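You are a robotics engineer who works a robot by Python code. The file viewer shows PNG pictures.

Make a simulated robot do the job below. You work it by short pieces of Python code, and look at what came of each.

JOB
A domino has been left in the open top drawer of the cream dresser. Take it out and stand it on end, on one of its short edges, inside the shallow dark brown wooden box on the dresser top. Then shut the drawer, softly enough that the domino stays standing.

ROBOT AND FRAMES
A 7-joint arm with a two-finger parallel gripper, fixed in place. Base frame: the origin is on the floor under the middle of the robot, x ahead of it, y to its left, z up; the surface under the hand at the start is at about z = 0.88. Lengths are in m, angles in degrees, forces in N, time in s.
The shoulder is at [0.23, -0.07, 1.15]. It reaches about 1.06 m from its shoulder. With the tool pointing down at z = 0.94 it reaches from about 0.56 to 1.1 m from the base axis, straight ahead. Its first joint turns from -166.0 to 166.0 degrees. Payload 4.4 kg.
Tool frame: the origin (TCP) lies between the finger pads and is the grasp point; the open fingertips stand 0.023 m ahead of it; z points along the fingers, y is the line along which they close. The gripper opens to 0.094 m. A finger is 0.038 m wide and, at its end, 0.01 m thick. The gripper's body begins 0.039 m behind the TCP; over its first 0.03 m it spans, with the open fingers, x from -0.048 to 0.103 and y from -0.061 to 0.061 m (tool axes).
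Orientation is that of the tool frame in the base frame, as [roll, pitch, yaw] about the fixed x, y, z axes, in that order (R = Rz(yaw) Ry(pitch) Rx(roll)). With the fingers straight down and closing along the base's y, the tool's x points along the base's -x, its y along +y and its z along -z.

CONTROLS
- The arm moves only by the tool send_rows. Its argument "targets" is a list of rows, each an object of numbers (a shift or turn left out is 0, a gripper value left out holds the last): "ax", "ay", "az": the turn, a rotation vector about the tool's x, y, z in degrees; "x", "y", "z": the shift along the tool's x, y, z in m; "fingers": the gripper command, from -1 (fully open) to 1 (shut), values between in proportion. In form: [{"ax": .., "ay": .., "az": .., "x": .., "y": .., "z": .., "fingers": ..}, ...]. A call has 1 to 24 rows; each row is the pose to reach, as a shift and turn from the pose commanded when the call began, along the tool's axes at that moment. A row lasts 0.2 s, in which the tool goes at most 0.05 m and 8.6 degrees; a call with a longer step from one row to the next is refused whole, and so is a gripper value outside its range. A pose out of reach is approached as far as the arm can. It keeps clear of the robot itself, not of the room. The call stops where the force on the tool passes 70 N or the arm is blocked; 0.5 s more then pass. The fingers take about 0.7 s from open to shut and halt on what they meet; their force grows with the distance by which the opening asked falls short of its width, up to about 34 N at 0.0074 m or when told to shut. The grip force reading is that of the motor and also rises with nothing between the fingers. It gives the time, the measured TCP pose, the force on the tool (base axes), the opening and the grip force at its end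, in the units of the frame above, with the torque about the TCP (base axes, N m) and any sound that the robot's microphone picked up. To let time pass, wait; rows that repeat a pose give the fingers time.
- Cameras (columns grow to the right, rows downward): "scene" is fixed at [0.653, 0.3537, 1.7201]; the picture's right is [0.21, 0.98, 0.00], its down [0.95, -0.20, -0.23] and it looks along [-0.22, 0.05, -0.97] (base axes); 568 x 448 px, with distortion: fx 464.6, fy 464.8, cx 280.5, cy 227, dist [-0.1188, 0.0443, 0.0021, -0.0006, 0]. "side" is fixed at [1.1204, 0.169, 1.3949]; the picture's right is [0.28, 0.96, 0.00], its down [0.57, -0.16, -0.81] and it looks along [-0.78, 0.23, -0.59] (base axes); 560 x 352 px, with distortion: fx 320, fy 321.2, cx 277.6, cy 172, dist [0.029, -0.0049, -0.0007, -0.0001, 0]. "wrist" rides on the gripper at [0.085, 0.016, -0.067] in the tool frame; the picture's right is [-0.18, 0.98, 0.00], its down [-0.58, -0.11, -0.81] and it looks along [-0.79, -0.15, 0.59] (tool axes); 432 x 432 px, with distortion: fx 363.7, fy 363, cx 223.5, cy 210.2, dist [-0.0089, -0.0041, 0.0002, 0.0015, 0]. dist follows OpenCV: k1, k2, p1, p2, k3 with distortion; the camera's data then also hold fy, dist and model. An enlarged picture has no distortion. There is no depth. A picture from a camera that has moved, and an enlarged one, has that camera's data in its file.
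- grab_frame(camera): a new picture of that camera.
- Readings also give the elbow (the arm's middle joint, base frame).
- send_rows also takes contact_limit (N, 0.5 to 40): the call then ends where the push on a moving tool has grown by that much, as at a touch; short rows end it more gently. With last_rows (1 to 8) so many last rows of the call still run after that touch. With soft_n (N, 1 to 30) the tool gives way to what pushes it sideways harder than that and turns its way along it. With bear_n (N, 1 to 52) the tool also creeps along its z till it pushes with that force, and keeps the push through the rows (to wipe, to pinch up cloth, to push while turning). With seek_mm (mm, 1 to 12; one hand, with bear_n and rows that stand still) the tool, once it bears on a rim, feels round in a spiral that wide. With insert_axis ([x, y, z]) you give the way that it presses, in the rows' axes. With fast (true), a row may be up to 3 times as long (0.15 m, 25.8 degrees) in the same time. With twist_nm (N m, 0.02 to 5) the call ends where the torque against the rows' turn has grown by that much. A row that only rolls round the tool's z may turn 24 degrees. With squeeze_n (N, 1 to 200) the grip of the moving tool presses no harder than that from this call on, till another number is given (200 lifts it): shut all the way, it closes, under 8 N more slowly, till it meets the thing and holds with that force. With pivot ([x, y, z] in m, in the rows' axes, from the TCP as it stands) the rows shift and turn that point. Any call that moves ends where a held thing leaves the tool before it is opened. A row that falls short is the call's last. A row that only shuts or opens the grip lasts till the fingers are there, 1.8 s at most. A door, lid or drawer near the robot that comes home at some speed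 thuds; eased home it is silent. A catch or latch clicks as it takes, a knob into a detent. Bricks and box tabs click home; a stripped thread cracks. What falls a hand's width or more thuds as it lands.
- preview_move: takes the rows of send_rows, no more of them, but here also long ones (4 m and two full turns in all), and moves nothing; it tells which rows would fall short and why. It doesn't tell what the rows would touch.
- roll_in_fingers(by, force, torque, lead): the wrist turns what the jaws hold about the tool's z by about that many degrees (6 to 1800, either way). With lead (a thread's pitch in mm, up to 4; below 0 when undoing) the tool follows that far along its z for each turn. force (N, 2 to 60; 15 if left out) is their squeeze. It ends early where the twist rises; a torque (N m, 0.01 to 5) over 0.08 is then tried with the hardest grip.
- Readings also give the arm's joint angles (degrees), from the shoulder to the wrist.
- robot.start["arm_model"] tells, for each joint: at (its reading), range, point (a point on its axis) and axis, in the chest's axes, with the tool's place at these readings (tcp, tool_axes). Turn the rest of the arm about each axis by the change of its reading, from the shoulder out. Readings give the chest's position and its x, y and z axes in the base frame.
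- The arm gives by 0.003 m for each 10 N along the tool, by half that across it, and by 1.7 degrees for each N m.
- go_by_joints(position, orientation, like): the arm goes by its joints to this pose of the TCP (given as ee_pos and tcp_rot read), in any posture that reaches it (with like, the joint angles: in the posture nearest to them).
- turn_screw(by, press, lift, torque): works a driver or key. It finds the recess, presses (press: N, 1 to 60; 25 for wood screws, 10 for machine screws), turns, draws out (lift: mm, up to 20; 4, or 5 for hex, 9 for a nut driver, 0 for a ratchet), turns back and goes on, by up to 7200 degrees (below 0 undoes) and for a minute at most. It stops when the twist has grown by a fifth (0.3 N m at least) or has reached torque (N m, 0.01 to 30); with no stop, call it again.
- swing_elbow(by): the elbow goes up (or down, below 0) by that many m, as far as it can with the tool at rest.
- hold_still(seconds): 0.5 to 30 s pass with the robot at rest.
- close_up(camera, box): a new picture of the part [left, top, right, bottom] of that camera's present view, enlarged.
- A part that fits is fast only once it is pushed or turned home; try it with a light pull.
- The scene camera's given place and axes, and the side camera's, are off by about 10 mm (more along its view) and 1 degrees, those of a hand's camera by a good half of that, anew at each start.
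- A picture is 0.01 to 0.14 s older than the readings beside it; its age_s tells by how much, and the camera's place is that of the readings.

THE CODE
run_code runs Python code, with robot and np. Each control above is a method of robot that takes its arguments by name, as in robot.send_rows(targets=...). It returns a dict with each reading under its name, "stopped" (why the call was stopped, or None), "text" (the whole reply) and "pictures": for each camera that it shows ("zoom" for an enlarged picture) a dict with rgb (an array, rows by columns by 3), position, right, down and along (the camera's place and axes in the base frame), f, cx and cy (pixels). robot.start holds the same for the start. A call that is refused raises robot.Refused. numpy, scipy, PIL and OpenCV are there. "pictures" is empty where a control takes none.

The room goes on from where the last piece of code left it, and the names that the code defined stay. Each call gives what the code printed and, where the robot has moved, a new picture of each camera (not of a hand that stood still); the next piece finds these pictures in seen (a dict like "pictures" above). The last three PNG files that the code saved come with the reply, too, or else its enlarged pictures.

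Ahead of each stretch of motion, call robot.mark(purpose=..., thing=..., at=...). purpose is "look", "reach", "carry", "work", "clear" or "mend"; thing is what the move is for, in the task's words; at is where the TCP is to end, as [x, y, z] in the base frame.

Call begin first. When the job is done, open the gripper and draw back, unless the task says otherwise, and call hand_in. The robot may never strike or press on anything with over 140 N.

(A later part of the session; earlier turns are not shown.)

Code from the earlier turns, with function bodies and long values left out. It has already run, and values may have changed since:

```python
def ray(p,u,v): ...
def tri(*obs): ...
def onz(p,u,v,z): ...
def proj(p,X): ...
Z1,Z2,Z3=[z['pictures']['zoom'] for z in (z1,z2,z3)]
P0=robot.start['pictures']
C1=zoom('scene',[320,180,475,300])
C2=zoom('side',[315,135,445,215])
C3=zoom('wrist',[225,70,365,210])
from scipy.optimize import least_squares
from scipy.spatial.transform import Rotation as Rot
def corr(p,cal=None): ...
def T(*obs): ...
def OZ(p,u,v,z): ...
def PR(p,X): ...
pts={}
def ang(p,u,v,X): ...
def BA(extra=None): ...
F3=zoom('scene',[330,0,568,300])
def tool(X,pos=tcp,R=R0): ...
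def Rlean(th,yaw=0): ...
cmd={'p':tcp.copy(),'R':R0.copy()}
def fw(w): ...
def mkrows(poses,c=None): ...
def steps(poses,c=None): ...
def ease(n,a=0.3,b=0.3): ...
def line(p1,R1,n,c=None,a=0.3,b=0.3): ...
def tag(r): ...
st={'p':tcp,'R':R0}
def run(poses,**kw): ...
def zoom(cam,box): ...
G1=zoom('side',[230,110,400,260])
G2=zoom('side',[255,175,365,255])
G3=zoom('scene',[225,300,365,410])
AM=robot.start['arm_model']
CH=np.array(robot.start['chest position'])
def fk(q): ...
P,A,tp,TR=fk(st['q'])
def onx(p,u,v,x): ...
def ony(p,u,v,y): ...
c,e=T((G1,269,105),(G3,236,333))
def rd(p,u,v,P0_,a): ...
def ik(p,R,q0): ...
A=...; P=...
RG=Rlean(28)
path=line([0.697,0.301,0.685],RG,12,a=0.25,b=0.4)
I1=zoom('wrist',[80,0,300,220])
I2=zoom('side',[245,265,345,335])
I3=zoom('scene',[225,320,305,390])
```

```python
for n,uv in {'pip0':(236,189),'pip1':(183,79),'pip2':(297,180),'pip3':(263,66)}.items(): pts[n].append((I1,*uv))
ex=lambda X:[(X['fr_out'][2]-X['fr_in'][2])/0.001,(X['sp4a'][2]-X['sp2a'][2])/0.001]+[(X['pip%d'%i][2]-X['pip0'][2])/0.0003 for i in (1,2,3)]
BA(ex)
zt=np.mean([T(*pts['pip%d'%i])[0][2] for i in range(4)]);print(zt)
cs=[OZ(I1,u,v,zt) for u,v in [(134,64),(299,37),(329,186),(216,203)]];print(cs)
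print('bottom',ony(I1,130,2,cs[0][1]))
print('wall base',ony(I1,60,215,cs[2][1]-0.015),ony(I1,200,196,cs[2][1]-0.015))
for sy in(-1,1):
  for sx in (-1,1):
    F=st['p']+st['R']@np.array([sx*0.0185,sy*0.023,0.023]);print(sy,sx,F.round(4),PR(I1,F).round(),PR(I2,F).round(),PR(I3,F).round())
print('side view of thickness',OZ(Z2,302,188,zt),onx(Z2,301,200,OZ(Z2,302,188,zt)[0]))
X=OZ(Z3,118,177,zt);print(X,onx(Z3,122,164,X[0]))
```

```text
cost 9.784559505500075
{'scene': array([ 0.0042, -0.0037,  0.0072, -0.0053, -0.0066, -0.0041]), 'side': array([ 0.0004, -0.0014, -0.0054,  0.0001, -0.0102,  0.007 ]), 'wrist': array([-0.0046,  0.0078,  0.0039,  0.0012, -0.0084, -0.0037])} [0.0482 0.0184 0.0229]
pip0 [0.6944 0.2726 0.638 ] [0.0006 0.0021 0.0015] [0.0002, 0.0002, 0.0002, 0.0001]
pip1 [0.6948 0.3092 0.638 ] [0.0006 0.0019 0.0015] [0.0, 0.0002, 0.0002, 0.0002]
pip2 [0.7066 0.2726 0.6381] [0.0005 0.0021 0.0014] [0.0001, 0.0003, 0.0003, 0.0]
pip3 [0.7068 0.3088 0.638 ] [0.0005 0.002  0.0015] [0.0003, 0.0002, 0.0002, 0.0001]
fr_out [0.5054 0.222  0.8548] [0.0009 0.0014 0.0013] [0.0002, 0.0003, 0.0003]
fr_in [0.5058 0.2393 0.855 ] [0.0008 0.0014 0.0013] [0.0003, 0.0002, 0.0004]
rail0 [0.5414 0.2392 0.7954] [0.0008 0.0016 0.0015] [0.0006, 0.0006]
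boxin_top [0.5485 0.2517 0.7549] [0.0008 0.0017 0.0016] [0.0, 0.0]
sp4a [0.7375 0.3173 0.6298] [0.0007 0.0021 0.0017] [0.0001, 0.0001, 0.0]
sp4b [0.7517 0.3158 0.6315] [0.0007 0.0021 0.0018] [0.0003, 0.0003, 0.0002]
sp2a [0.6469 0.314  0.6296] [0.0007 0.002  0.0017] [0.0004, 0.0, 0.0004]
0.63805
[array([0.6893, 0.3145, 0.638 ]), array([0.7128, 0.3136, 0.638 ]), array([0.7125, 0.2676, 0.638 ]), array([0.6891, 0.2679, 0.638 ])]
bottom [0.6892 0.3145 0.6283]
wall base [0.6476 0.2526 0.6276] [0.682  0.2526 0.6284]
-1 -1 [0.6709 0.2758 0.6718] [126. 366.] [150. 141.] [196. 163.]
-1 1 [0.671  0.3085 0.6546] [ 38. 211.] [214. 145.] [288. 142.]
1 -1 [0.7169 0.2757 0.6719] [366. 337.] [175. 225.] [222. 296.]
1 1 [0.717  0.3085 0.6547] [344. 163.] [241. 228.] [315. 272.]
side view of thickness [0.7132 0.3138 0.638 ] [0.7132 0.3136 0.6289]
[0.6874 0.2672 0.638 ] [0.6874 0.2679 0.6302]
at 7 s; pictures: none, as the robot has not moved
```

```python
goal=cmd['p']+[0.0066,0.0,-0.0245]
robot.mark(purpose='reach',thing='domino',at=[0.7005,0.303,0.659])
p0=cmd['p'].copy()
path=[[p0+[0.0066*a,0,-0.0245*b],RG] for a,b in [(0.35,0.15),(0.7,0.33),(0.95,0.52),(1,0.72),(1,0.9),(1,1)]]
r=run(path,contact_limit=4)
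J1=zoom('wrist',[70,40,330,300])
```

```text
t: 9.0
ee_pos: [0.7012, 0.3017, 0.6606]
tcp_rot: [179.9, 27.7, 89.9]
wrist_force: [0.2, 0.3, -0.2]
ft_torque: [0.04, 0.02, 0.0]
gripper_width: 0.0442
grasp_force: 0.0
joint angles: [-59.4, 83.1, -23.3, 79.2, 9.7, 41.5, 133.3]
elbow: [0.4818, 0.3255, 1.1684]
joints allow a turn about the tool's z of: [70.0, -350.0]
chest position: [0.2321, 0.0014, 1.1501]
chest axes: [[1.0, 0.0, -0.0014], [0.0, 1.0, -0.0008], [0.0014, 0.0008, 1.0]]
at 9 s; pictures: scene, wrist, side, 037_zoom.png
```

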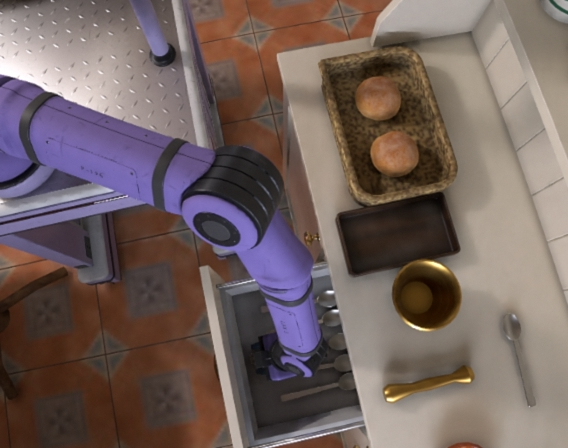

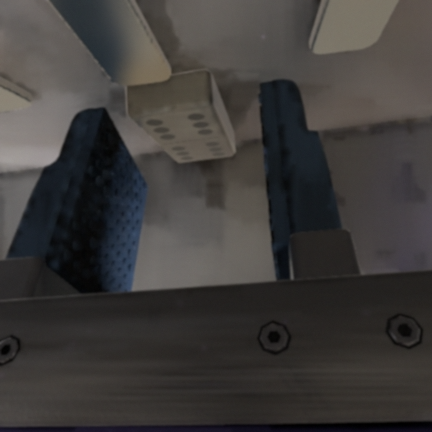

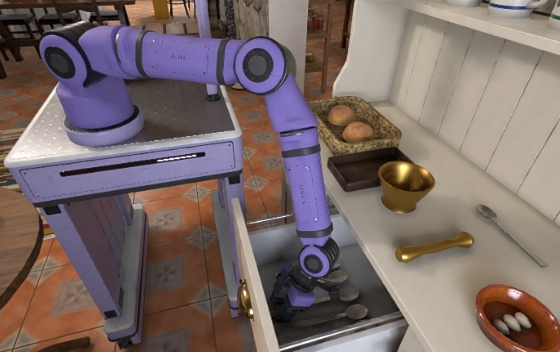

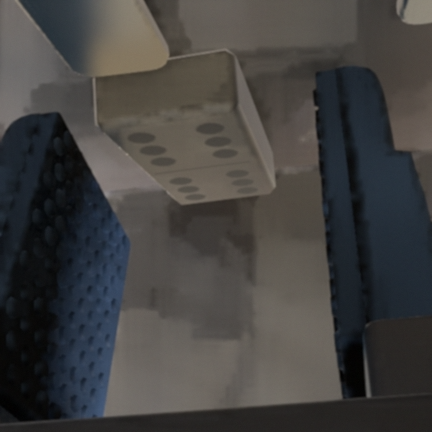

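```python
for n,uv in {'pip0':(195,197),'pip1':(141,138),'pip2':(247,190),'pip3':(210,128.5)}.items():
    print(n,PR(J1,T(*pts[n])[0]).round(1),uv); pts[n].append((J1,*uv))
BA(ex)
zt=np.mean([T(*pts['pip%d'%i])[0][2] for i in range(4)]);print(zt)
yN=np.mean([T(*pts['pip%d'%i])[0][1] for i in (1,3)])+0.0055
print('near face',[ony(J1,u,v,yN) for u,v in [(94,77),(230,50),(236,103),(97,125)]])
print('far top',T((J1,182,205),(I1,216,203)),T((J1,272,193),(I1,329,186)))
print('finger corners',onx(J1,58,113,st['p'][0]-0.023),onx(J1,316,73,st['p'][0]+0.023),onx(J1,129,240,st['p'][0]-0.023))
for sy in(-1,1):
    F=st['p']+st['R']@np.array([0.0185,sy*0.023,0.023]);print(sy,F.round(4),PR(J1,F).round())
```

```text
pip0 [200.7 194.1] (195, 197)
pip1 [149.2 136.1] (141, 138)
pip2 [252.6 188.3] (247, 190)
pip3 [217.9 125.4] (210, 128.5)
cost 26.129701815953062
{'scene': array([ 0.0056, -0.0013,  0.0057, -0.0059, -0.0049,  0.001 ]), 'side': array([-0.0014,  0.0015, -0.0051,  0.0007, -0.0116,  0.0095]), 'wrist': array([-0.0049,  0.0074,  0.0043,  0.0053, -0.0063, -0.0126])} [0.0481 0.0184 0.023 ]
pip0 [0.6943 0.2748 0.6392] [0.0005 0.0013 0.001 ] [0.0002, 0.0001, 0.0001, 0.0004, 0.0005]
pip1 [0.6945 0.3111 0.6393] [0.0005 0.0012 0.001 ] [0.0, 0.0002, 0.0002, 0.0006, 0.0005]
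pip2 [0.7064 0.2749 0.6391] [0.0005 0.0013 0.001 ] [0.0001, 0.0003, 0.0004, 0.0004, 0.0006]
pip3 [0.7063 0.3108 0.6392] [0.0004 0.0012 0.001 ] [0.0002, 0.0003, 0.0001, 0.0005, 0.0006]
fr_out [0.5065 0.2236 0.8563] [0.0008 0.0009 0.0012] [0.0001, 0.0003, 0.0004]
fr_in [0.5068 0.2407 0.8564] [0.0007 0.0009 0.0012] [0.0004, 0.0002, 0.0004]
rail0 [0.5422 0.2408 0.797 ] [0.0007 0.001  0.0014] [0.0006, 0.0006]
boxin_top [0.549  0.2532 0.7565] [0.0007 0.0011 0.0015] [0.0001, 0.0001]
sp4a [0.7369 0.3195 0.6308] [0.0006 0.0013 0.0013] [0.0001, 0.0001, 0.0]
sp4b [0.7511 0.3181 0.6324] [0.0006 0.0013 0.0014] [0.0004, 0.0004, 0.0003]
sp2a [0.6466 0.3158 0.6307] [0.0006 0.0013 0.0013] [0.0003, 0.0002, 0.0001]
0.6392
near face [array([0.6884, 0.3165, 0.6302]), array([0.711 , 0.3165, 0.6292]), array([0.7113, 0.3165, 0.6381]), array([0.6886, 0.3165, 0.6384])]
far top (array([0.6896, 0.2705, 0.6393]), [0.0001, 0.0001]) (array([0.7119, 0.2727, 0.64  ]), [0.0008, 0.0008])
finger corners [0.6782 0.3088 0.6315] [0.7242 0.3435 0.649 ] [0.6782 0.2761 0.6476]
-1 [0.6783 0.3074 0.6316] [ 62. 117.]
1 [0.7243 0.3074 0.6317] [319.  79.]
at 9 s; pictures: none, as the robot has not moved
```

```python
p1=cmd['p']+[-0.0005,0.001,-0.001]
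r=run([[p1,RG,fw(0.036)],[p1,RG,1]],squeeze_n=15)
K1=zoom('wrist',[70,40,330,300])
```

```text
t: 10.6
ee_pos: [0.7009, 0.3023, 0.6592]
tcp_rot: [-179.7, 27.9, 90.1]
wrist_force: [0.4, -0.8, 0.7]
ft_torque: [0.0, -0.01, -0.01]
gripper_width: 0.023
grasp_force: 12.4
joint angles: [-59.3, 83.4, -23.3, 78.6, 9.7, 42.2, 133.3]
elbow: [0.4832, 0.3255, 1.1682]
joints allow a turn about the tool's z of: [70.0, -350.0]
chest position: [0.232, 0.0014, 1.1501]
chest axes: [[1.0, 0.0, -0.0013], [0.0, 1.0, -0.0007], [0.0013, 0.0007, 1.0]]
at 11 s; pictures: scene, wrist, side, 040_zoom.png
```

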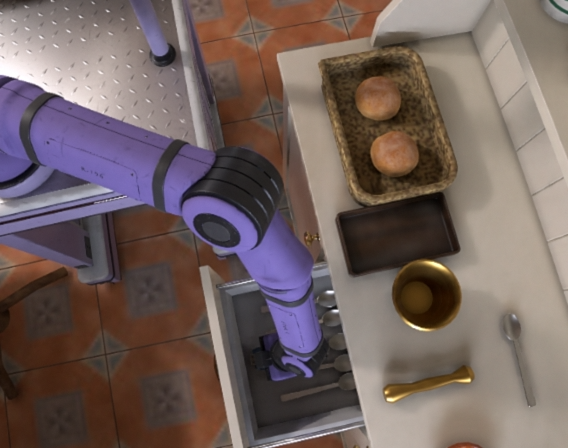

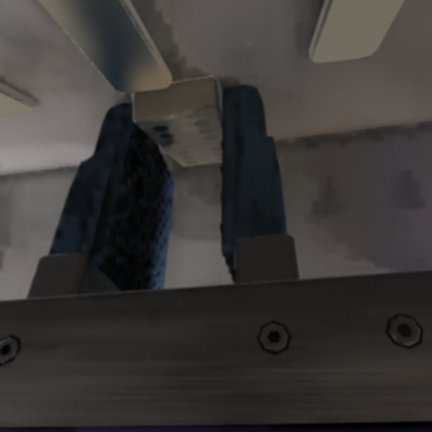

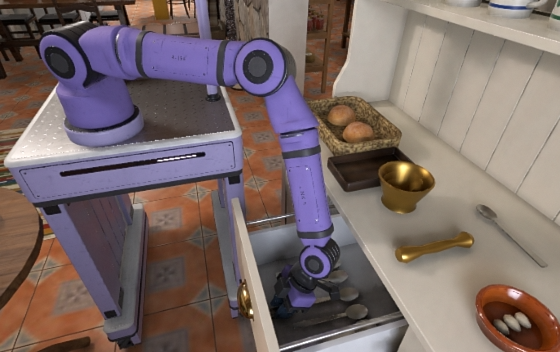

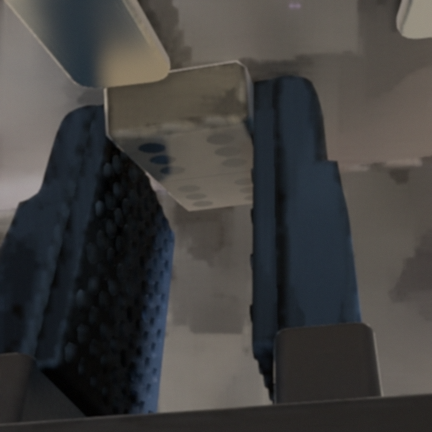

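```python
GR={'p':st['p'].copy(),'R':st['R'].copy()}
print('box corners',T((C1,62,128),(C2,56,98),(C3,33,124)),T((C1,112,352),(C2,136,212),(C3,68,318)),T((C1,447,48),(C2,349,53)),)
print('box rim',[OZ(C1,u,v,0.91) for u,v in [(60,126),(112,354),(450,45),(516,268)]])
m=T((P0['scene'],426.5,295),(P0['side'],406.5,177));print('mortar',m,OZ(C1,365,294,m[0][2]))
print('basket edge',[OZ(C1,u,v,0.94) for u,v in [(170,98),(300,76),(430,45)]])
print('floor corner',T((C1,423,72),(C2,338,88)))
from scipy.interpolate import PchipInterpolator as PC
def spline(wps,ths,n,a=0.2,b=0.25,wrot=0.0045):
    W=np.c_[np.array(wps),np.array(ths)]
    d=np.r_[0,np.cumsum(np.linalg.norm(np.diff(W[:,:3],axis=0),axis=1))]
    f=PC(d,W);u=np.linspace(0,d[-1],600);S=f(u)
    ds=np.maximum(np.linalg.norm(np.diff(S[:,:3],axis=0),axis=1),np.abs(np.diff(S[:,3]))*wrot)
    L=np.r_[0,np.cumsum(ds)]
    out=f(np.interp(ease(n,a,b)*L[-1],L,u))
    return [[o[:3],Rlean(o[3])] for o in out]
c=cmd['p'];print(c)
wps=[c,[c[0],0.296,0.72],[c[0]-0.002,0.293,0.85],[0.69,0.305,0.93],[0.63,0.40,0.995],[0.55,0.52,1.0],[0.534,0.58,0.985],[0.533,0.597,0.96]]
path=spline(wps,[28,28,26,14,-17,-48,-60,-62],24,a=0.22,b=0.22,wrot=0.0052)
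print(steps(path))
q=st['q']
for p_,R_ in path:
    q=ik(p_,R_,q);P,A,_,_=fk(q);print(p_.round(3),q.round(),P[3].round(2),P[5].round(3))
print(robot.preview_move(targets=mkrows(path))['text'])
```

```text
box corners (array([0.4711, 0.4932, 0.9098]), [0.0005, 0.0006, 0.0009]) (array([0.5866, 0.4921, 0.9085]), [0.0009, 0.0009, 0.0005]) (array([0.4705, 0.6987, 0.9077]), [0.0006, 0.0006])
box rim [array([0.4697, 0.4929, 0.91  ]), array([0.5881, 0.4908, 0.91  ]), array([0.4695, 0.6991, 0.91  ]), array([0.5882, 0.6982, 0.91  ])]
mortar (array([0.6492, 0.6013, 0.9532]), [0.0012, 0.0012]) [0.5891 0.6068 0.9532]
basket edge [array([0.474, 0.544, 0.94 ]), array([0.4765, 0.6095, 0.94  ]), array([0.4744, 0.6767, 0.94  ])]
floor corner (array([0.4755, 0.6926, 0.8847]), [0.001, 0.001])
[0.7031 0.302  0.6595]
[(0.0035, 0.0), (0.0105, 0.0), (0.0176, 0.0), (0.0246, 0.0), (0.0316, 0.1), (0.0371, 0.4), (0.0371, 0.7), (0.0371, 1.2), (0.0371, 4.4), (0.0351, 6.9), (0.0299, 7.1), (0.0313, 7.1), (0.0316, 7.1), (0.0308, 7.1), (0.03, 7.1), (0.0324, 7.1), (0.0341, 7.1), (0.0346, 7.1), (0.0341, 7.1), (0.0303, 6.1), (0.0245, 4.0), (0.0173, 1.5), (0.0105, 0.5), (0.0035, 0.1)]
[0.703 0.302 0.663] [-59.  83. -23.  79.  10.  42. 133.] [0.48 0.32 1.17] [0.703 0.385 0.819]
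[0.703 0.3   0.673] [-59.  82. -24.  80.   9.  42. 133.] [0.48 0.32 1.18] [0.703 0.383 0.83 ]
[0.703 0.298 0.691] [-60.  80. -24.  82.   9.  42. 132.] [0.48 0.32 1.19] [0.703 0.381 0.847]
[0.703 0.296 0.715] [-60.  77. -24.  84.   9.  42. 132.] [0.48 0.32 1.22] [0.703 0.379 0.872]
[0.703 0.295 0.747] [-60.  74. -25.  87.   8.  43. 131.] [0.47 0.32 1.24] [0.703 0.378 0.903]
[0.703 0.294 0.784] [-61.  70. -25.  90.   8.  44. 130.] [0.46 0.32 1.28] [0.703 0.376 0.941]
[0.702 0.293 0.821] [-61.  66. -26.  93.   7.  45. 129.] [0.46 0.31 1.31] [0.702 0.373 0.979]
[0.701 0.293 0.858] [-62.  61. -27.  95.   7.  46. 128.] [0.45 0.3  1.34] [0.701 0.37  1.018]
[0.697 0.297 0.895] [-61.  56. -26.  98.   8.  44. 126.] [0.44 0.28 1.38] [0.697 0.361 1.06 ]
[0.69  0.305 0.929] [-59.  50. -23. 101.  10.  41. 124.] [0.44 0.25 1.42] [0.69  0.348 1.1  ]
[0.68  0.319 0.952] [-57.  46. -19. 104.  14.  38. 121.] [0.44 0.23 1.45] [0.68  0.342 1.128]
[0.667 0.341 0.971] [-54.  42. -15. 106.  18.  34. 118.] [0.44 0.2  1.47] [0.667 0.341 1.148]
[0.652 0.365 0.985] [-52.  40.  -9. 107.  22.  30. 115.] [0.44 0.19 1.48] [0.652 0.343 1.16 ]
[0.636 0.39  0.993] [-48.  38.  -3. 109.  28.  25. 111.] [0.45 0.17 1.49] [0.636 0.347 1.165]
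[0.62  0.415 0.996] [-42.  38.   7. 110.  34.  19. 106.] [0.47 0.15 1.49] [0.62  0.351 1.161]
[0.6   0.441 0.998] [-34.  40.  19. 112.  39.  11. 100.] [0.49 0.13 1.48] [0.6   0.356 1.153]
[0.58  0.468 0.999] [-25.  44.  34. 113.  41.   2.  94.] [0.54 0.1  1.46] [0.58  0.365 1.143]
[0.561 0.497 1.   ] [-18.  52.  47. 113.  38.  -8.  93.] [0.58 0.08 1.42] [0.561 0.377 1.13 ]
[0.547 0.528 1.   ] [-15.  60.  57. 112.  32. -15.  92.] [0.62 0.07 1.36] [0.547 0.393 1.114]
[0.538 0.557 0.994] [-14.  68.  62. 110.  25. -20.  92.] [0.65 0.07 1.31] [0.538 0.41  1.094]
[0.534 0.579 0.985] [-14.  74.  65. 108.  20. -23.  92.] [0.66 0.08 1.26] [0.534 0.426 1.074]
[0.533 0.591 0.973] [-15.  77.  66. 106.  18. -24.  92.] [0.66 0.08 1.24] [0.533 0.435 1.057]
[0.533 0.596 0.963] [-15.  79.  66. 105.  16. -24.  92.] [0.66 0.09 1.23] [0.533 0.439 1.047]
[0.533 0.597 0.96 ] [-15.  79.  66. 105.  16. -24.  91.] [0.66 0.09 1.22] [0.533 0.441 1.043]
every row is in reach
at 11 s; pictures: scene, wrist, side
```

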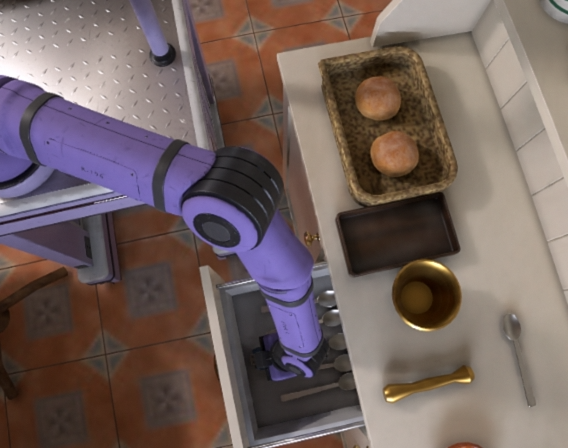

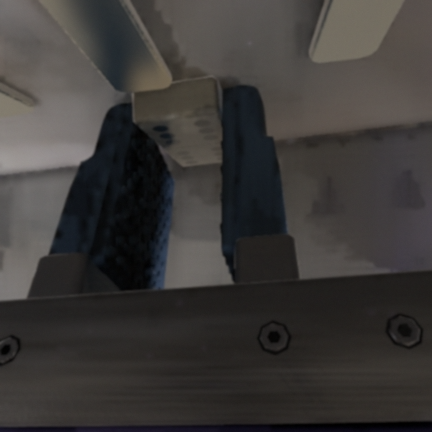

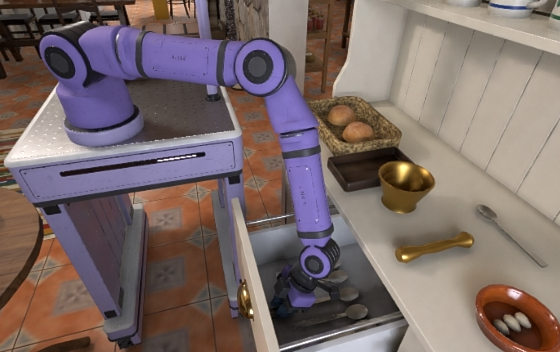

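```python
robot.mark(purpose='carry',thing='domino',at=[0.533,0.598,0.919])
r=run(path)
L1=zoom('wrist',[70,40,330,300])
L2=zoom('side',[335,115,425,185])
L3=zoom('scene',[350,185,470,280])
```

```text
t: 15.8
ee_pos: [0.5315, 0.598, 0.9625]
tcp_rot: [179.9, -62.0, 90.2]
wrist_force: [0.2, 0.3, 0.2]
ft_torque: [0.01, 0.01, 0.01]
gripper_width: 0.023
grasp_force: 12.3
joint angles: [-15.4, 78.7, 65.9, 105.5, 16.0, -24.5, 91.6]
elbow: [0.6633, 0.0869, 1.2264]
joints allow a turn about the tool's z of: [140.0, -360.0]
chest position: [0.2321, 0.0011, 1.1501]
chest axes: [[1.0, 0.0, -0.0014], [0.0, 1.0, -0.0005], [0.0014, 0.0005, 1.0]]
at 16 s; pictures: scene, wrist, side, 045_zoom.png, 046_zoom.png, 047_zoom.png
```

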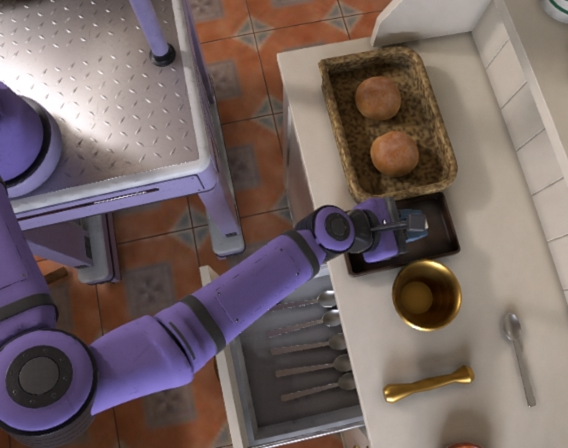

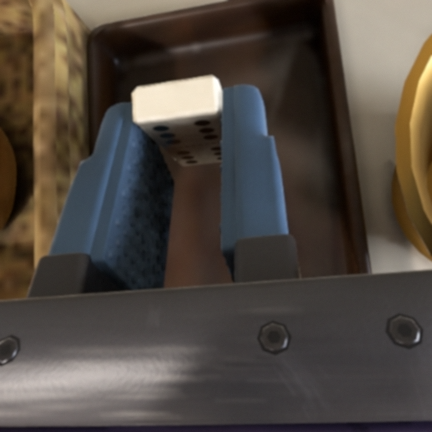

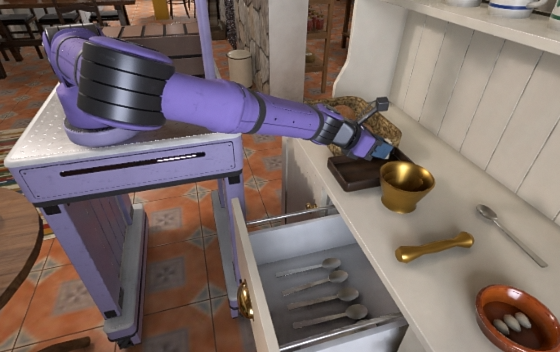

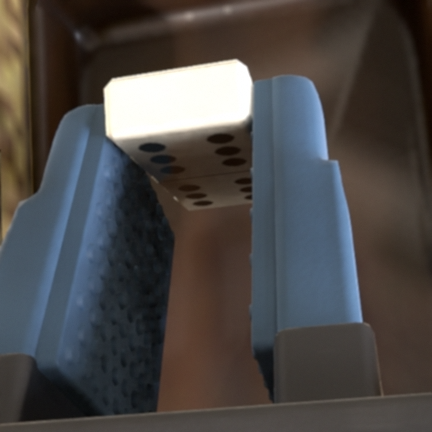

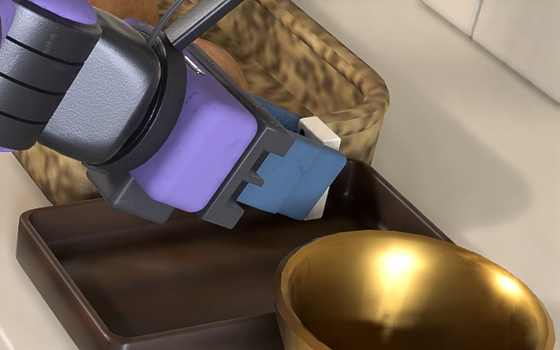

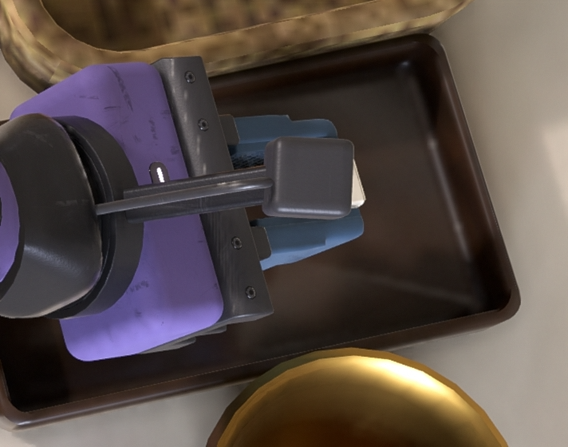

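```python
def pnp(p,uvs):
    # pip0,1,2,3 + inner pips
    obj=np.array([[-.006,-.0181,0],[-.006,.0181,0],[.006,-.0181,0],[.006,.0181,0]])
    return obj
def fitpose(p,uvs,c0,Rn):
    obj=np.array([[-.006,-.0181,0],[-.006,.0181,0],[.006,-.0181,0],[.006,.0181,0]])
    def f(x):
        R=Rot.from_rotvec(x[3:]).as_matrix()@Rn
        return np.concatenate([PR(p,x[:3]+R@o)-np.array(uv) for o,uv in zip(obj,uvs) if uv is not None])
    s=least_squares(f,np.r_[c0,0,0,0],x_scale=[.001]*3+[.01]*3);return s.x[:3].round(4),np.degrees(s.x[3:]).round(1),round(s.cost,2)
print(fitpose(I1,[(236,189),(183,79),(297,180),(263,66)],[.7,.293,.639],np.eye(3)))
print(fitpose(J1,[(195,197),(141,138),(247,190),(210,128.5)],[.7,.293,.639],np.eye(3)))
print(fitpose(K1,[(201,204),(151,147),(254,197),(221,137.5)],[.7,.293,.639],np.eye(3)))
Rx=Rot.from_euler('x',90,degrees=True).as_matrix()
print(fitpose(L1,[(202,203),(152,147),(255,196.5),(221,138)],[.532,.618,.953],Rx))
print('side edge',[onx(L2,u,v,0.5435) for u,v in [(341,139),(322,217),(306,220),(322,143)]])
for n,uv,z in [('rail-',(200,58),1.005),('rail+',(272,312),1.005),('purple-',(110,63),1.02),('purple+',(130,352),1.02)]:
    print(n,OZ(L3,*uv,z))
W=r['pictures']['wrist']
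print('basket edge',[OZ(W,u,v,0.94) for u,v in [(55,10),(55,130),(52,230)]],[OZ(W,u,v,0.95) for u,v in [(55,10),(55,130),(52,230)]])
print('basket scene',[OZ(L3,u,v,0.94) for u,v in [(230,55),(400,18)]],[OZ(L3,u,v,0.95) for u,v in [(230,55),(400,18)]])
print('mortar edge',OZ(W,396,130,0.953),OZ(L3,360,349,0.953))
print('box rim',OZ(W,88,35,0.909),OZ(W,370,270,0.909))
```

```text
(array([0.7005, 0.2913, 0.6383]), array([ 0. , -0.3, -0.1]), np.float64(0.23))
(array([0.6996, 0.2921, 0.6388]), array([ 0.2,  0.2, -0. ]), np.float64(0.11))
(array([0.702 , 0.2938, 0.6392]), array([ 0.1,  0.8, -0.7]), np.float64(0.22))
(array([0.5313, 0.6187, 0.9514]), array([-0. ,  0.2, -0.1]), np.float64(0.43))
side edge [array([0.5435, 0.6263, 0.9757]), array([0.5435, 0.6267, 0.9292]), array([0.5435, 0.6176, 0.929 ]), array([0.5435, 0.6159, 0.975 ])]
rail- [0.4842 0.5729 1.005 ]
rail+ [0.577  0.5734 1.005 ]
purple- [0.4831 0.5375 1.02  ]
purple+ [0.5819 0.5188 1.02  ]
Traceback (most recent call last):
  File "code20", line 20, in <module>
    W=r['pictures']['wrist']
      ~~~~~~~~~~~~~^^^^^^^^^
KeyError: 'wrist'
at 16 s; pictures: none, as the robot has not moved
```

```python
def S(cam):
    p=dict(seen[cam]);p['cam']=cam
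    if cam=='wrist':p['Rt']=st['R']
    return p
W=S('wrist')
print('basket edge',[OZ(W,u,v,0.94) for u,v in [(55,10),(55,130),(52,230)]],[OZ(W,u,v,0.95) for u,v in [(55,10),(55,130),(52,230)]])
print('basket scene',[OZ(L3,u,v,0.94) for u,v in [(230,55),(400,18)]],[OZ(L3,u,v,0.95) for u,v in [(230,55),(400,18)]])
print('mortar edge',OZ(W,396,130,0.953),OZ(L3,360,349,0.953))
print('box rim',OZ(W,88,35,0.909),OZ(W,370,270,0.909))
print('floor corner',T((L1,82,40),(L3,407,64),(C2,338,88)))
for t_ in [(-.047,0,-.047),(-.047,0,-.08),(-.027,0,-.04),(-.019,0,.023),(-.04,0,-.107)]:
    print(t_,(np.array([.533,.603,.919])+Rlean(-62)@t_).round(4))
```

```text
basket edge [array([0.4741, 0.6873, 0.94  ]), array([0.4737, 0.636 , 0.94  ]), array([0.472 , 0.5972, 0.94  ])] [array([0.4807, 0.6786, 0.95  ]), array([0.4803, 0.6315, 0.95  ]), array([0.4787, 0.5959, 0.95  ])]
basket scene [array([0.4697, 0.6044, 0.94  ]), array([0.4689, 0.6723, 0.94  ])] [array([0.4721, 0.6012, 0.95  ]), array([0.4713, 0.6682, 0.95  ])]
mortar edge [0.592  0.6151 0.953 ] [0.591  0.6171 0.953 ]
box rim [0.4717 0.6968 0.909 ] [0.5893 0.5728 0.909 ]
floor corner (array([0.4761, 0.693 , 0.8851]), [0.0011, 0.0014, 0.0003])
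(-0.047, 0, -0.047) [0.533  0.5394 0.8996]
(-0.047, 0, -0.08) [0.533  0.5103 0.9151]
(-0.027, 0, -0.04) [0.533  0.555  0.9139]
(-0.019, 0, 0.023) [0.533  0.6144 0.8914]
(-0.04, 0, -0.107) [0.533  0.4897 0.9339]
at 16 s; pictures: none, as the robot has not moved
```

```python
RP=Rlean(-62)
p0=cmd['p'].copy()
dz=[0.004,0.012,0.021,0.029,0.035,0.038]+list(np.arange(0.039,0.0485,0.001))
path=[[p0+[0,0.003*min(1,d/0.029),-d],RP] for d in dz]
robot.mark(purpose='carry',thing='domino',at=[0.532,0.601,0.919])
r=run(path,contact_limit=2)
M1=zoom('wrist',[70,40,330,300])
M2=zoom('side',[335,125,425,195])
```

```text
t: 18.7
ee_pos: [0.531, 0.602, 0.9202]
tcp_rot: [179.9, -62.2, 90.1]
wrist_force: [0.1, -0.6, 1.1]
ft_torque: [0.03, -0.04, 0.0]
gripper_width: 0.023
grasp_force: 12.5
joint angles: [-15.9, 84.0, 65.3, 103.4, 12.4, -25.1, 90.6]
elbow: [0.6692, 0.0929, 1.181]
joints allow a turn about the tool's z of: [140.0, -360.0]
chest position: [0.2321, 0.0011, 1.1501]
chest axes: [[1.0, 0.0, -0.0014], [0.0, 1.0, -0.0005], [0.0014, 0.0005, 1.0]]
stopped in row 10: the force on the tool changed by as much as was asked; the commanded pose now lies on the row's line, as far along as the tool got
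at 19 s; pictures: scene, wrist, side, 050_zoom.png, 051_zoom.png
```

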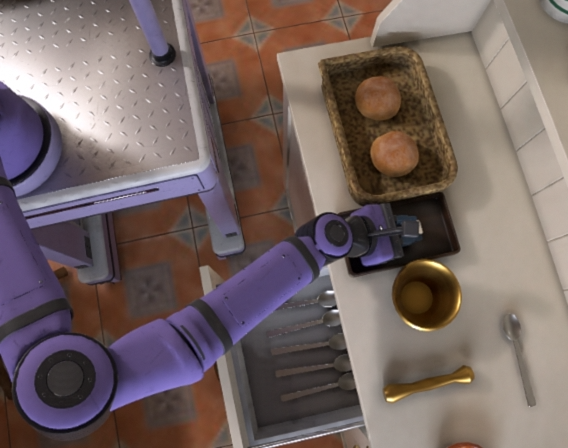

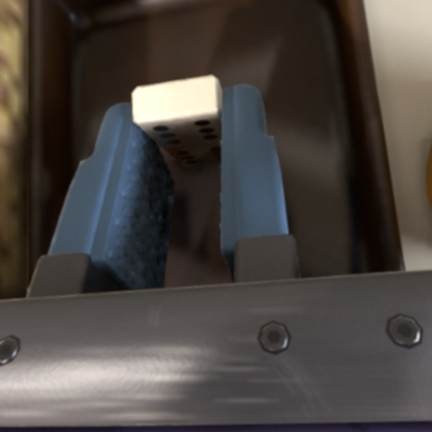

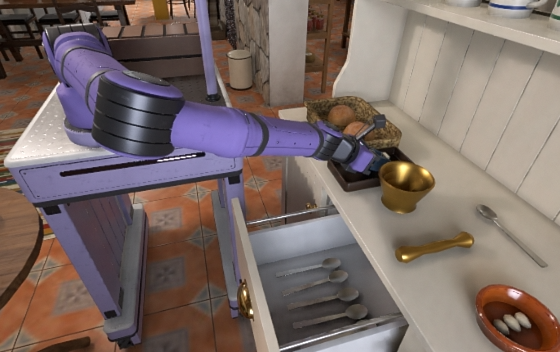

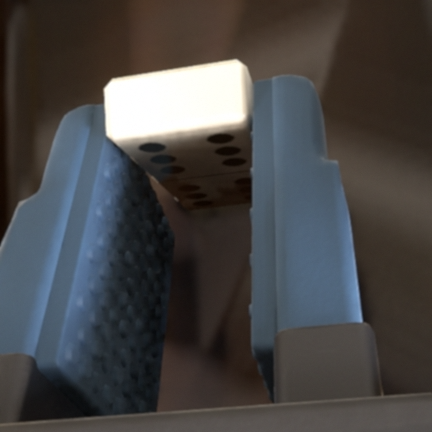

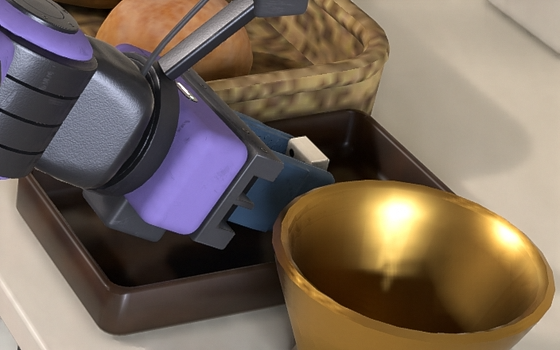

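```python
robot.mark(purpose='clear',thing='domino',at=[0.531,0.602,0.920])
r=run([[cmd['p'],cmd['R'],fw(0.028)],[cmd['p'],cmd['R'],fw(0.046)]])
N1=zoom('wrist',[70,40,330,300])
N2=zoom('side',[220,260,300,340])
N3=zoom('side',[270,130,400,260])
```

```text
t: 19.7
ee_pos: [0.5312, 0.6019, 0.9197]
tcp_rot: [-179.8, -62.0, 89.8]
wrist_force: [0.2, -0.6, -0.4]
mean force: [-0.03, -0.16, -0.06]
ft_torque: [-0.03, -0.01, -0.01]
gripper_width: 0.0462
grasp_force: 0.0
joint angles: [-15.8, 84.0, 65.3, 103.4, 12.5, -25.0, 90.6]
elbow: [0.6692, 0.0929, 1.181]
joints allow a turn about the tool's z of: [140.0, -360.0]
chest position: [0.2321, 0.0011, 1.1501]
chest axes: [[1.0, 0.0, -0.0014], [0.0, 1.0, -0.0005], [0.0014, 0.0005, 1.0]]
at 20 s; pictures: scene, wrist, side, 054_zoom.png, 055_zoom.png, 056_zoom.png
```

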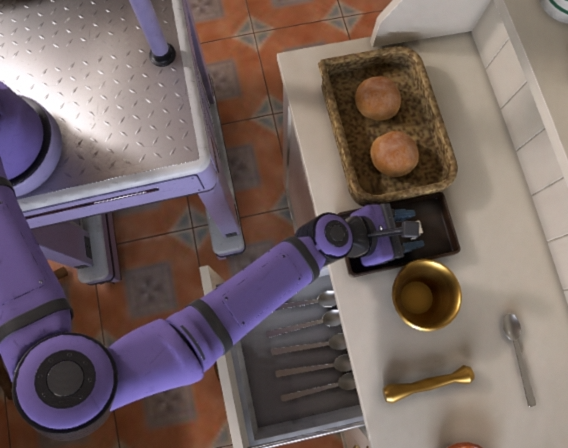

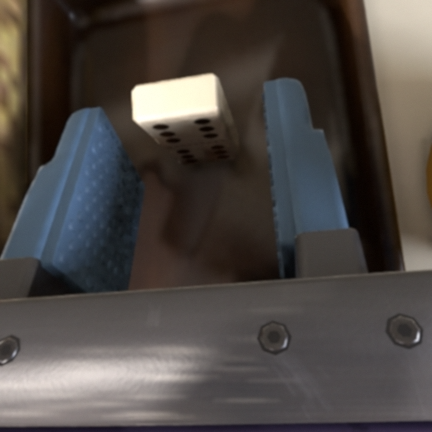

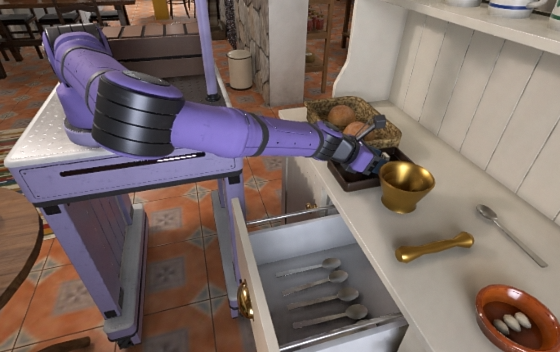

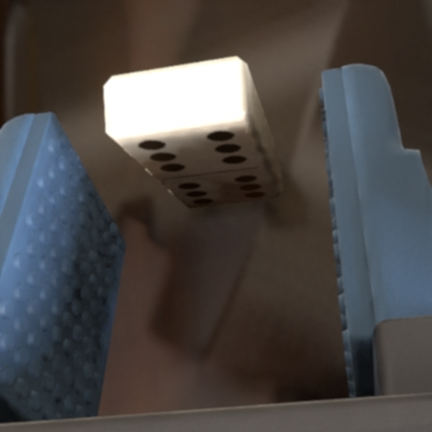

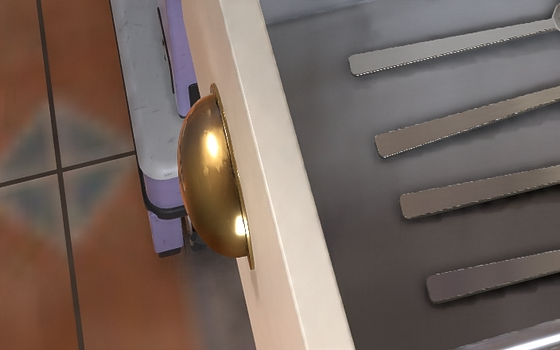

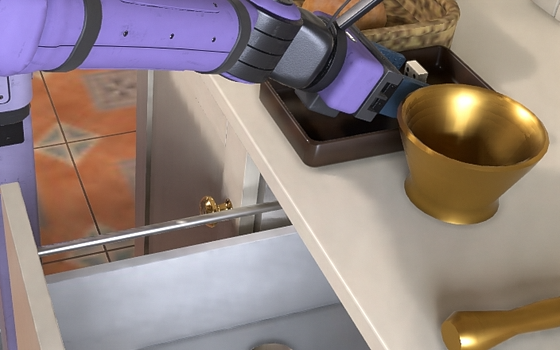

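```python
print('handle plate',ony(N2,215,84,0.222),ony(N2,254,268,0.222),ony(N2,232,150,0.222),ony(N2,246,257,0.222),ony(N2,212,96,0.222))
print('front now',OZ(N3,0,184,0.856),OZ(N3,18,183,0.856),OZ(N2,258,0,0.856),OZ(N2,354,349,0.856))
print('door knob base',T((F3,186,357),(N3,226,205)))
print('door line',OZ(N3,137,250,0.1),)
c=cmd['p'].copy()
wps=[c,[0.531,0.565,0.947],[0.545,0.47,0.975],[0.62,0.30,0.955],[0.68,0.19,0.912],[0.699,0.168,0.855],[0.70,0.178,0.818]]
path=spline(wps,[-62]*7,22,a=0.3,b=0.3)
print(steps(path))
push=[[np.array([0.70,y,0.818]),RP] for y in (0.3,0.46)]
q=st['q']
for p_,R_ in path+push:
    q=ik(p_,R_,q);P,A,_,_=fk(q);print(p_.round(3),q.round(),P[3].round(2),P[5].round(3))
print(robot.preview_move(targets=mkrows(path+push))['text'])
```

```text
handle plate [0.6666 0.222  0.7456] [0.7587 0.222  0.7254] [0.7134 0.222  0.7561] [0.733  0.222  0.6906] [0.6468 0.222  0.7073]
front now [0.5051 0.2238 0.856 ] [0.5082 0.2401 0.856 ] [0.7054 0.2408 0.856 ] [0.8698 0.2409 0.856 ]
Traceback (most recent call last):
  File "code24", line 4, in <module>
    print('door knob base',T((F3,186,357),(N3,226,205)))
                           ~^^^^^^^^^^^^^^^^^^^^^^^^^^^
  File "code7", line 17, in T
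    def T(*obs): return tri(*[(corr(o[0]),o[1],o[2]) for o in obs])
                               ~~~~^^^^^^
  File "code7", line 11, in corr
    c=cal[p['cam']];q=dict(p)
          ~^^^^^^^
KeyError: 'cam'
at 20 s; pictures: none, as the robot has not moved
```

```python
F3['cam']='scene'
print('door knob base',T((F3,186,357),(N3,226,205)))
c=cmd['p'].copy()
wps=[c,[0.531,0.565,0.947],[0.545,0.47,0.975],[0.62,0.30,0.955],[0.68,0.19,0.912],[0.697,0.170,0.855],[0.698,0.183,0.805]]
path=spline(wps,[-62]*7,22,a=0.3,b=0.3)
print(steps(path))
push=[[np.array([0.698,y,0.805]),RP] for y in (0.3,0.46)]
q=st['q']
for p_,R_ in path+push:
    q=ik(p_,R_,q);P,A,_,_=fk(q);print(p_.round(3),q.round(),P[3].round(2),P[5].round(3))
print(robot.preview_move(targets=mkrows(path+push))['text'])
```

```text
door knob base (array([0.4793, 0.4677, 0.7465]), [0.0014, 0.0014])
[(0.0029, 0.2), (0.0086, 0.0), (0.0144, 0.0), (0.0201, 0.0), (0.0258, 0.0), (0.0316, 0.0), (0.0372, 0.0), (0.0379, 0.0), (0.0379, 0.0), (0.0379, 0.0), (0.0379, 0.0), (0.0379, 0.0), (0.0379, 0.0), (0.0379, 0.0), (0.0379, 0.0), (0.0369, 0.0), (0.0315, 0.0), (0.0257, 0.0), (0.0201, 0.0), (0.0143, 0.0), (0.0086, 0.0), (0.0029, 0.0)]
[0.531 0.6   0.922] [-16.  84.  65. 103.  13. -25.  91.] [0.67 0.09 1.18] [0.531 0.444 1.005]
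[0.531 0.593 0.928] [-15.  83.  65. 105.  13. -25.  91.] [0.67 0.09 1.19] [0.531 0.437 1.011]
[0.531 0.582 0.937] [-14.  82.  66. 107.  13. -25.  91.] [0.67 0.08 1.2 ] [0.531 0.426 1.02 ]
[0.531 0.565 0.947] [-12.  81.  66. 110.  13. -26.  91.] [0.68 0.06 1.21] [0.531 0.409 1.03 ]
[0.532 0.541 0.957] [ -9.  80.  67. 113.  13. -27.  91.] [0.68 0.04 1.22] [0.532 0.385 1.04 ]
[0.537 0.512 0.968] [ -5.  78.  67. 117.  13. -27.  91.] [0.68 0.01 1.23] [0.537 0.356 1.051]
[0.544 0.476 0.975] [ -1.  77.  68. 121.  12. -26.  91.] [ 0.69 -0.03  1.24] [0.544 0.32  1.058]
[0.554 0.439 0.974] [  4.  77.  68. 124.  10. -25.  91.] [ 0.69 -0.07  1.24] [0.554 0.283 1.057]
[0.567 0.404 0.971] [  9.  77.  67. 127.   9. -23.  90.] [ 0.69 -0.11  1.24] [0.567 0.248 1.054]
[0.584 0.37  0.967] [ 14.  78.  67. 128.   7. -20.  89.] [ 0.68 -0.15  1.23] [0.584 0.214 1.05 ]
[0.601 0.337 0.962] [ 19.  78.  66. 129.   5. -16.  88.] [ 0.68 -0.18  1.23] [0.601 0.181 1.045]
[0.618 0.304 0.956] [ 24.  78.  65. 129.   3. -13.  87.] [ 0.67 -0.22  1.23] [0.618 0.147 1.039]
[0.635 0.27  0.949] [ 28.  79.  64. 129.   2.  -8.  86.] [ 0.65 -0.25  1.22] [0.635 0.114 1.032]
[0.652 0.238 0.939] [ 32.  79.  63. 128.   0.  -4.  84.] [ 0.64 -0.28  1.22] [0.652 0.082 1.022]
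[0.669 0.207 0.925] [ 36.  80.  62. 126.  -1.   0.  83.] [ 0.63 -0.31  1.21] [0.669 0.051 1.009]
[0.685 0.183 0.902] [ 38.  83.  61. 123.  -3.   4.  81.] [ 0.62 -0.33  1.19] [0.685 0.027 0.985]
[0.694 0.173 0.874] [ 39.  85.  59. 121.  -5.   5.  79.] [ 0.62 -0.33  1.17] [0.694 0.016 0.957]
[0.697 0.17  0.849] [ 39.  88.  57. 119.  -6.   6.  78.] [ 0.62 -0.34  1.14] [0.697 0.014 0.932]
[0.698 0.174 0.829] [ 38.  90.  57. 117.  -7.   6.  77.] [ 0.62 -0.33  1.12] [0.698 0.017 0.912]
[0.698 0.178 0.815] [ 38.  92.  56. 116.  -7.   6.  76.] [ 0.62 -0.33  1.11] [0.698 0.022 0.898]
[0.698 0.182 0.808] [ 37.  93.  56. 115.  -8.   5.  76.] [ 0.62 -0.32  1.1 ] [0.698 0.025 0.891]
[0.698 0.183 0.805] [ 37.  93.  56. 115.  -8.   5.  76.] [ 0.62 -0.32  1.1 ] [0.698 0.027 0.888]
[0.698 0.3   0.805] [ 23.  95.  58. 110.  -5.  -2.  79.] [ 0.67 -0.22  1.09] [0.698 0.144 0.888]
[0.698 0.46  0.805] [ 4. 96. 62. 96.  0. -5. 83.] [ 0.69 -0.06  1.08] [0.698 0.304 0.888]
every row is in reach
at 20 s; pictures: scene, wrist, side
```

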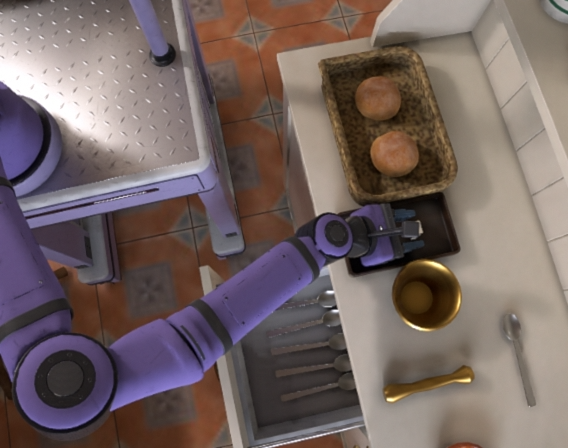

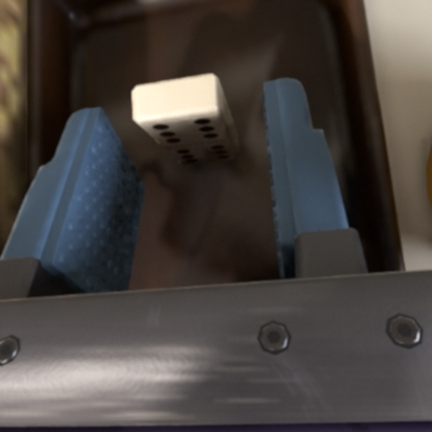

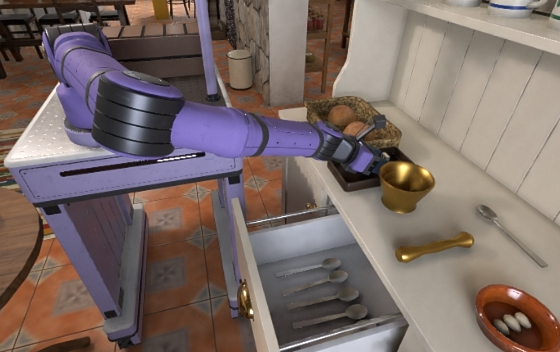

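```python
robot.mark(purpose='reach',thing='top drawer',at=[0.698,0.183,0.805])
rr=run(path)
O1=zoom('side',[345,135,415,185])
O2=zoom('side',[170,215,300,330])
```

```text
t: 24.4
ee_pos: [0.6969, 0.1788, 0.8056]
tcp_rot: [-180.0, -62.0, 89.9]
wrist_force: [0.2, 0.5, -0.7]
ft_torque: [-0.05, 0.03, 0.0]
gripper_width: 0.0462
grasp_force: 0.1
joint angles: [37.2, 92.6, 55.4, 115.4, -3.2, 5.4, 71.2]
elbow: [0.6208, -0.3226, 1.1048]
joints allow a turn about the tool's z of: [170.0, -310.0]
chest position: [0.2319, -0.0001, 1.1497]
chest axes: [[1.0, -0.0001, -0.0015], [0.0001, 1.0, 0.0005], [0.0015, -0.0005, 1.0]]
at 24 s; pictures: scene, wrist, side, 061_zoom.png, 062_zoom.png
```

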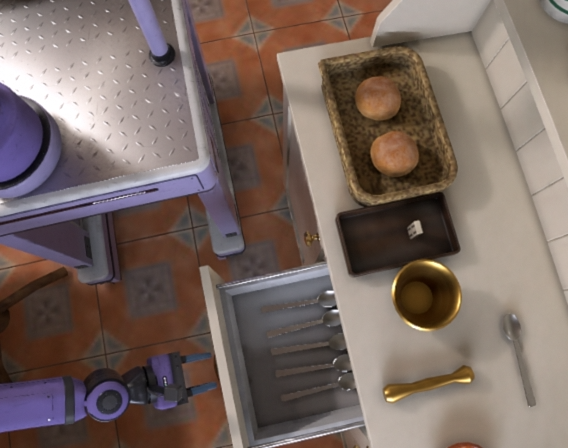

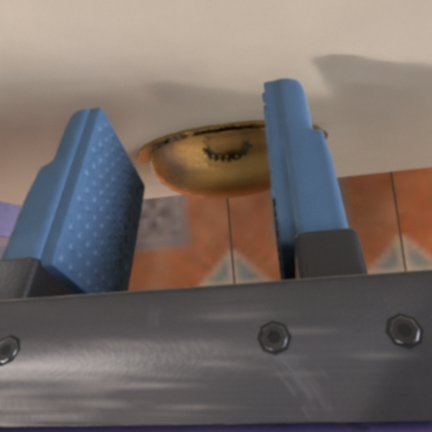

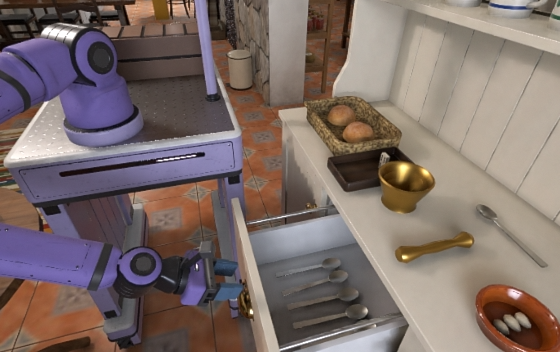

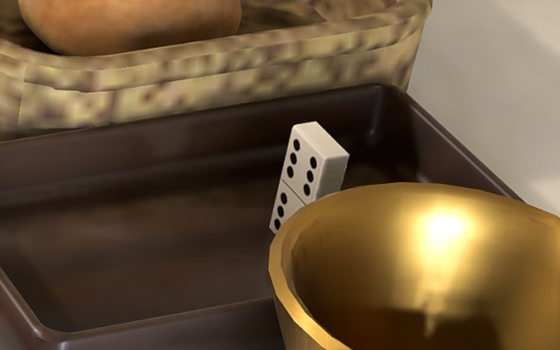

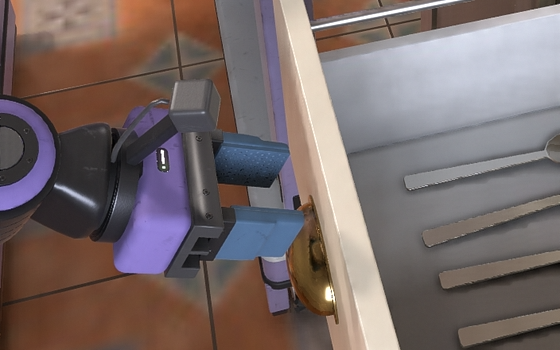

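```python
robot.mark(purpose='work',thing='top drawer',at=[0.698,0.439,0.805])
v=np.array([3,5,5,5,7,9,11,12,12,12,12,12,12,12,12,12,12,12,11,9,8,6,4,2])/1000
print(len(v),v.sum())
p0=cmd['p'].copy()
path=[[p0+[0,d,0],RP] for d in np.cumsum(v)]
rr=run(path)
Q1=zoom('side',[270,170,450,350])
Q2=zoom('scene',[270,200,450,350])
```

```text
24 0.21700000000000003
t: 29.5
ee_pos: [0.6978, 0.3975, 0.8059]
tcp_rot: [-179.8, -62.0, 89.9]
wrist_force: [1.4, -3.0, -1.7]
ft_torque: [-0.01, -0.02, 0.03]
gripper_width: 0.0458
grasp_force: 0.1
joint angles: [11.6, 95.7, 61.2, 102.4, 4.9, -5.0, 74.5]
elbow: [0.691, -0.126, 1.0845]
joints allow a turn about the tool's z of: [180.0, -360.0]
chest position: [0.2321, 0.0004, 1.1496]
chest axes: [[1.0, 0.0, -0.0016], [0.0, 1.0, 0.0001], [0.0016, -0.0001, 1.0]]
at 30 s; pictures: scene, wrist, side, 065_zoom.png, 066_zoom.png
```

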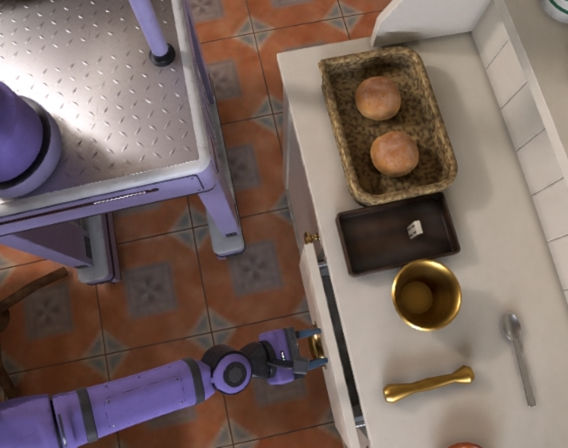

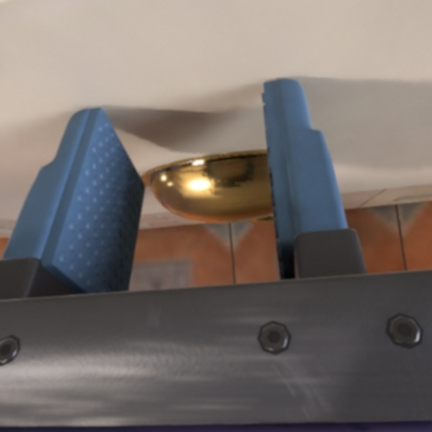

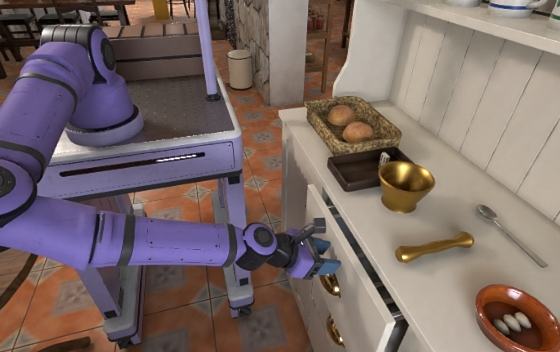

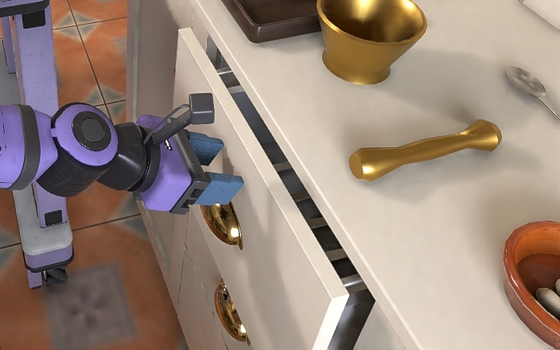

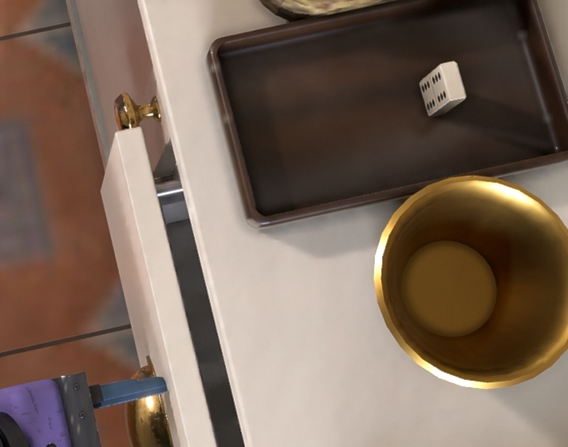

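```python
v=np.array([2,3,4,4,4,4,3,3,3,2]+[1.4]*14)/1000
p0=cmd['p'].copy()
path=[[p0+[0,d,0],RP] for d in np.cumsum(v)]
rr=run(path,contact_limit=6)
Q1=zoom('side',[270,170,450,350])
Q2=zoom('scene',[270,200,450,350])
```

```text
t: 34.7
ee_pos: [0.697, 0.4428, 0.805]
tcp_rot: [-179.9, -62.0, 89.9]
wrist_force: [-0.1, -0.7, 0.1]
ft_torque: [0.02, -0.02, 0.05]
gripper_width: 0.0461
grasp_force: 0.0
joint angles: [6.1, 96.1, 62.2, 98.0, 6.7, -5.5, 75.1]
elbow: [0.6906, -0.0817, 1.081]
joints allow a turn about the tool's z of: [180.0, -360.0]
chest position: [0.2316, -0.0011, 1.1493]
chest axes: [[1.0, 0.0001, -0.0015], [-0.0001, 1.0, -0.0001], [0.0015, 0.0001, 1.0]]
heard: click
stopped in row 23: the force on the tool changed by as much as was asked; the commanded pose now lies on the row's line, as far along as the tool got
at 35 s; pictures: scene, wrist, side, 069_zoom.png, 070_zoom.png
```

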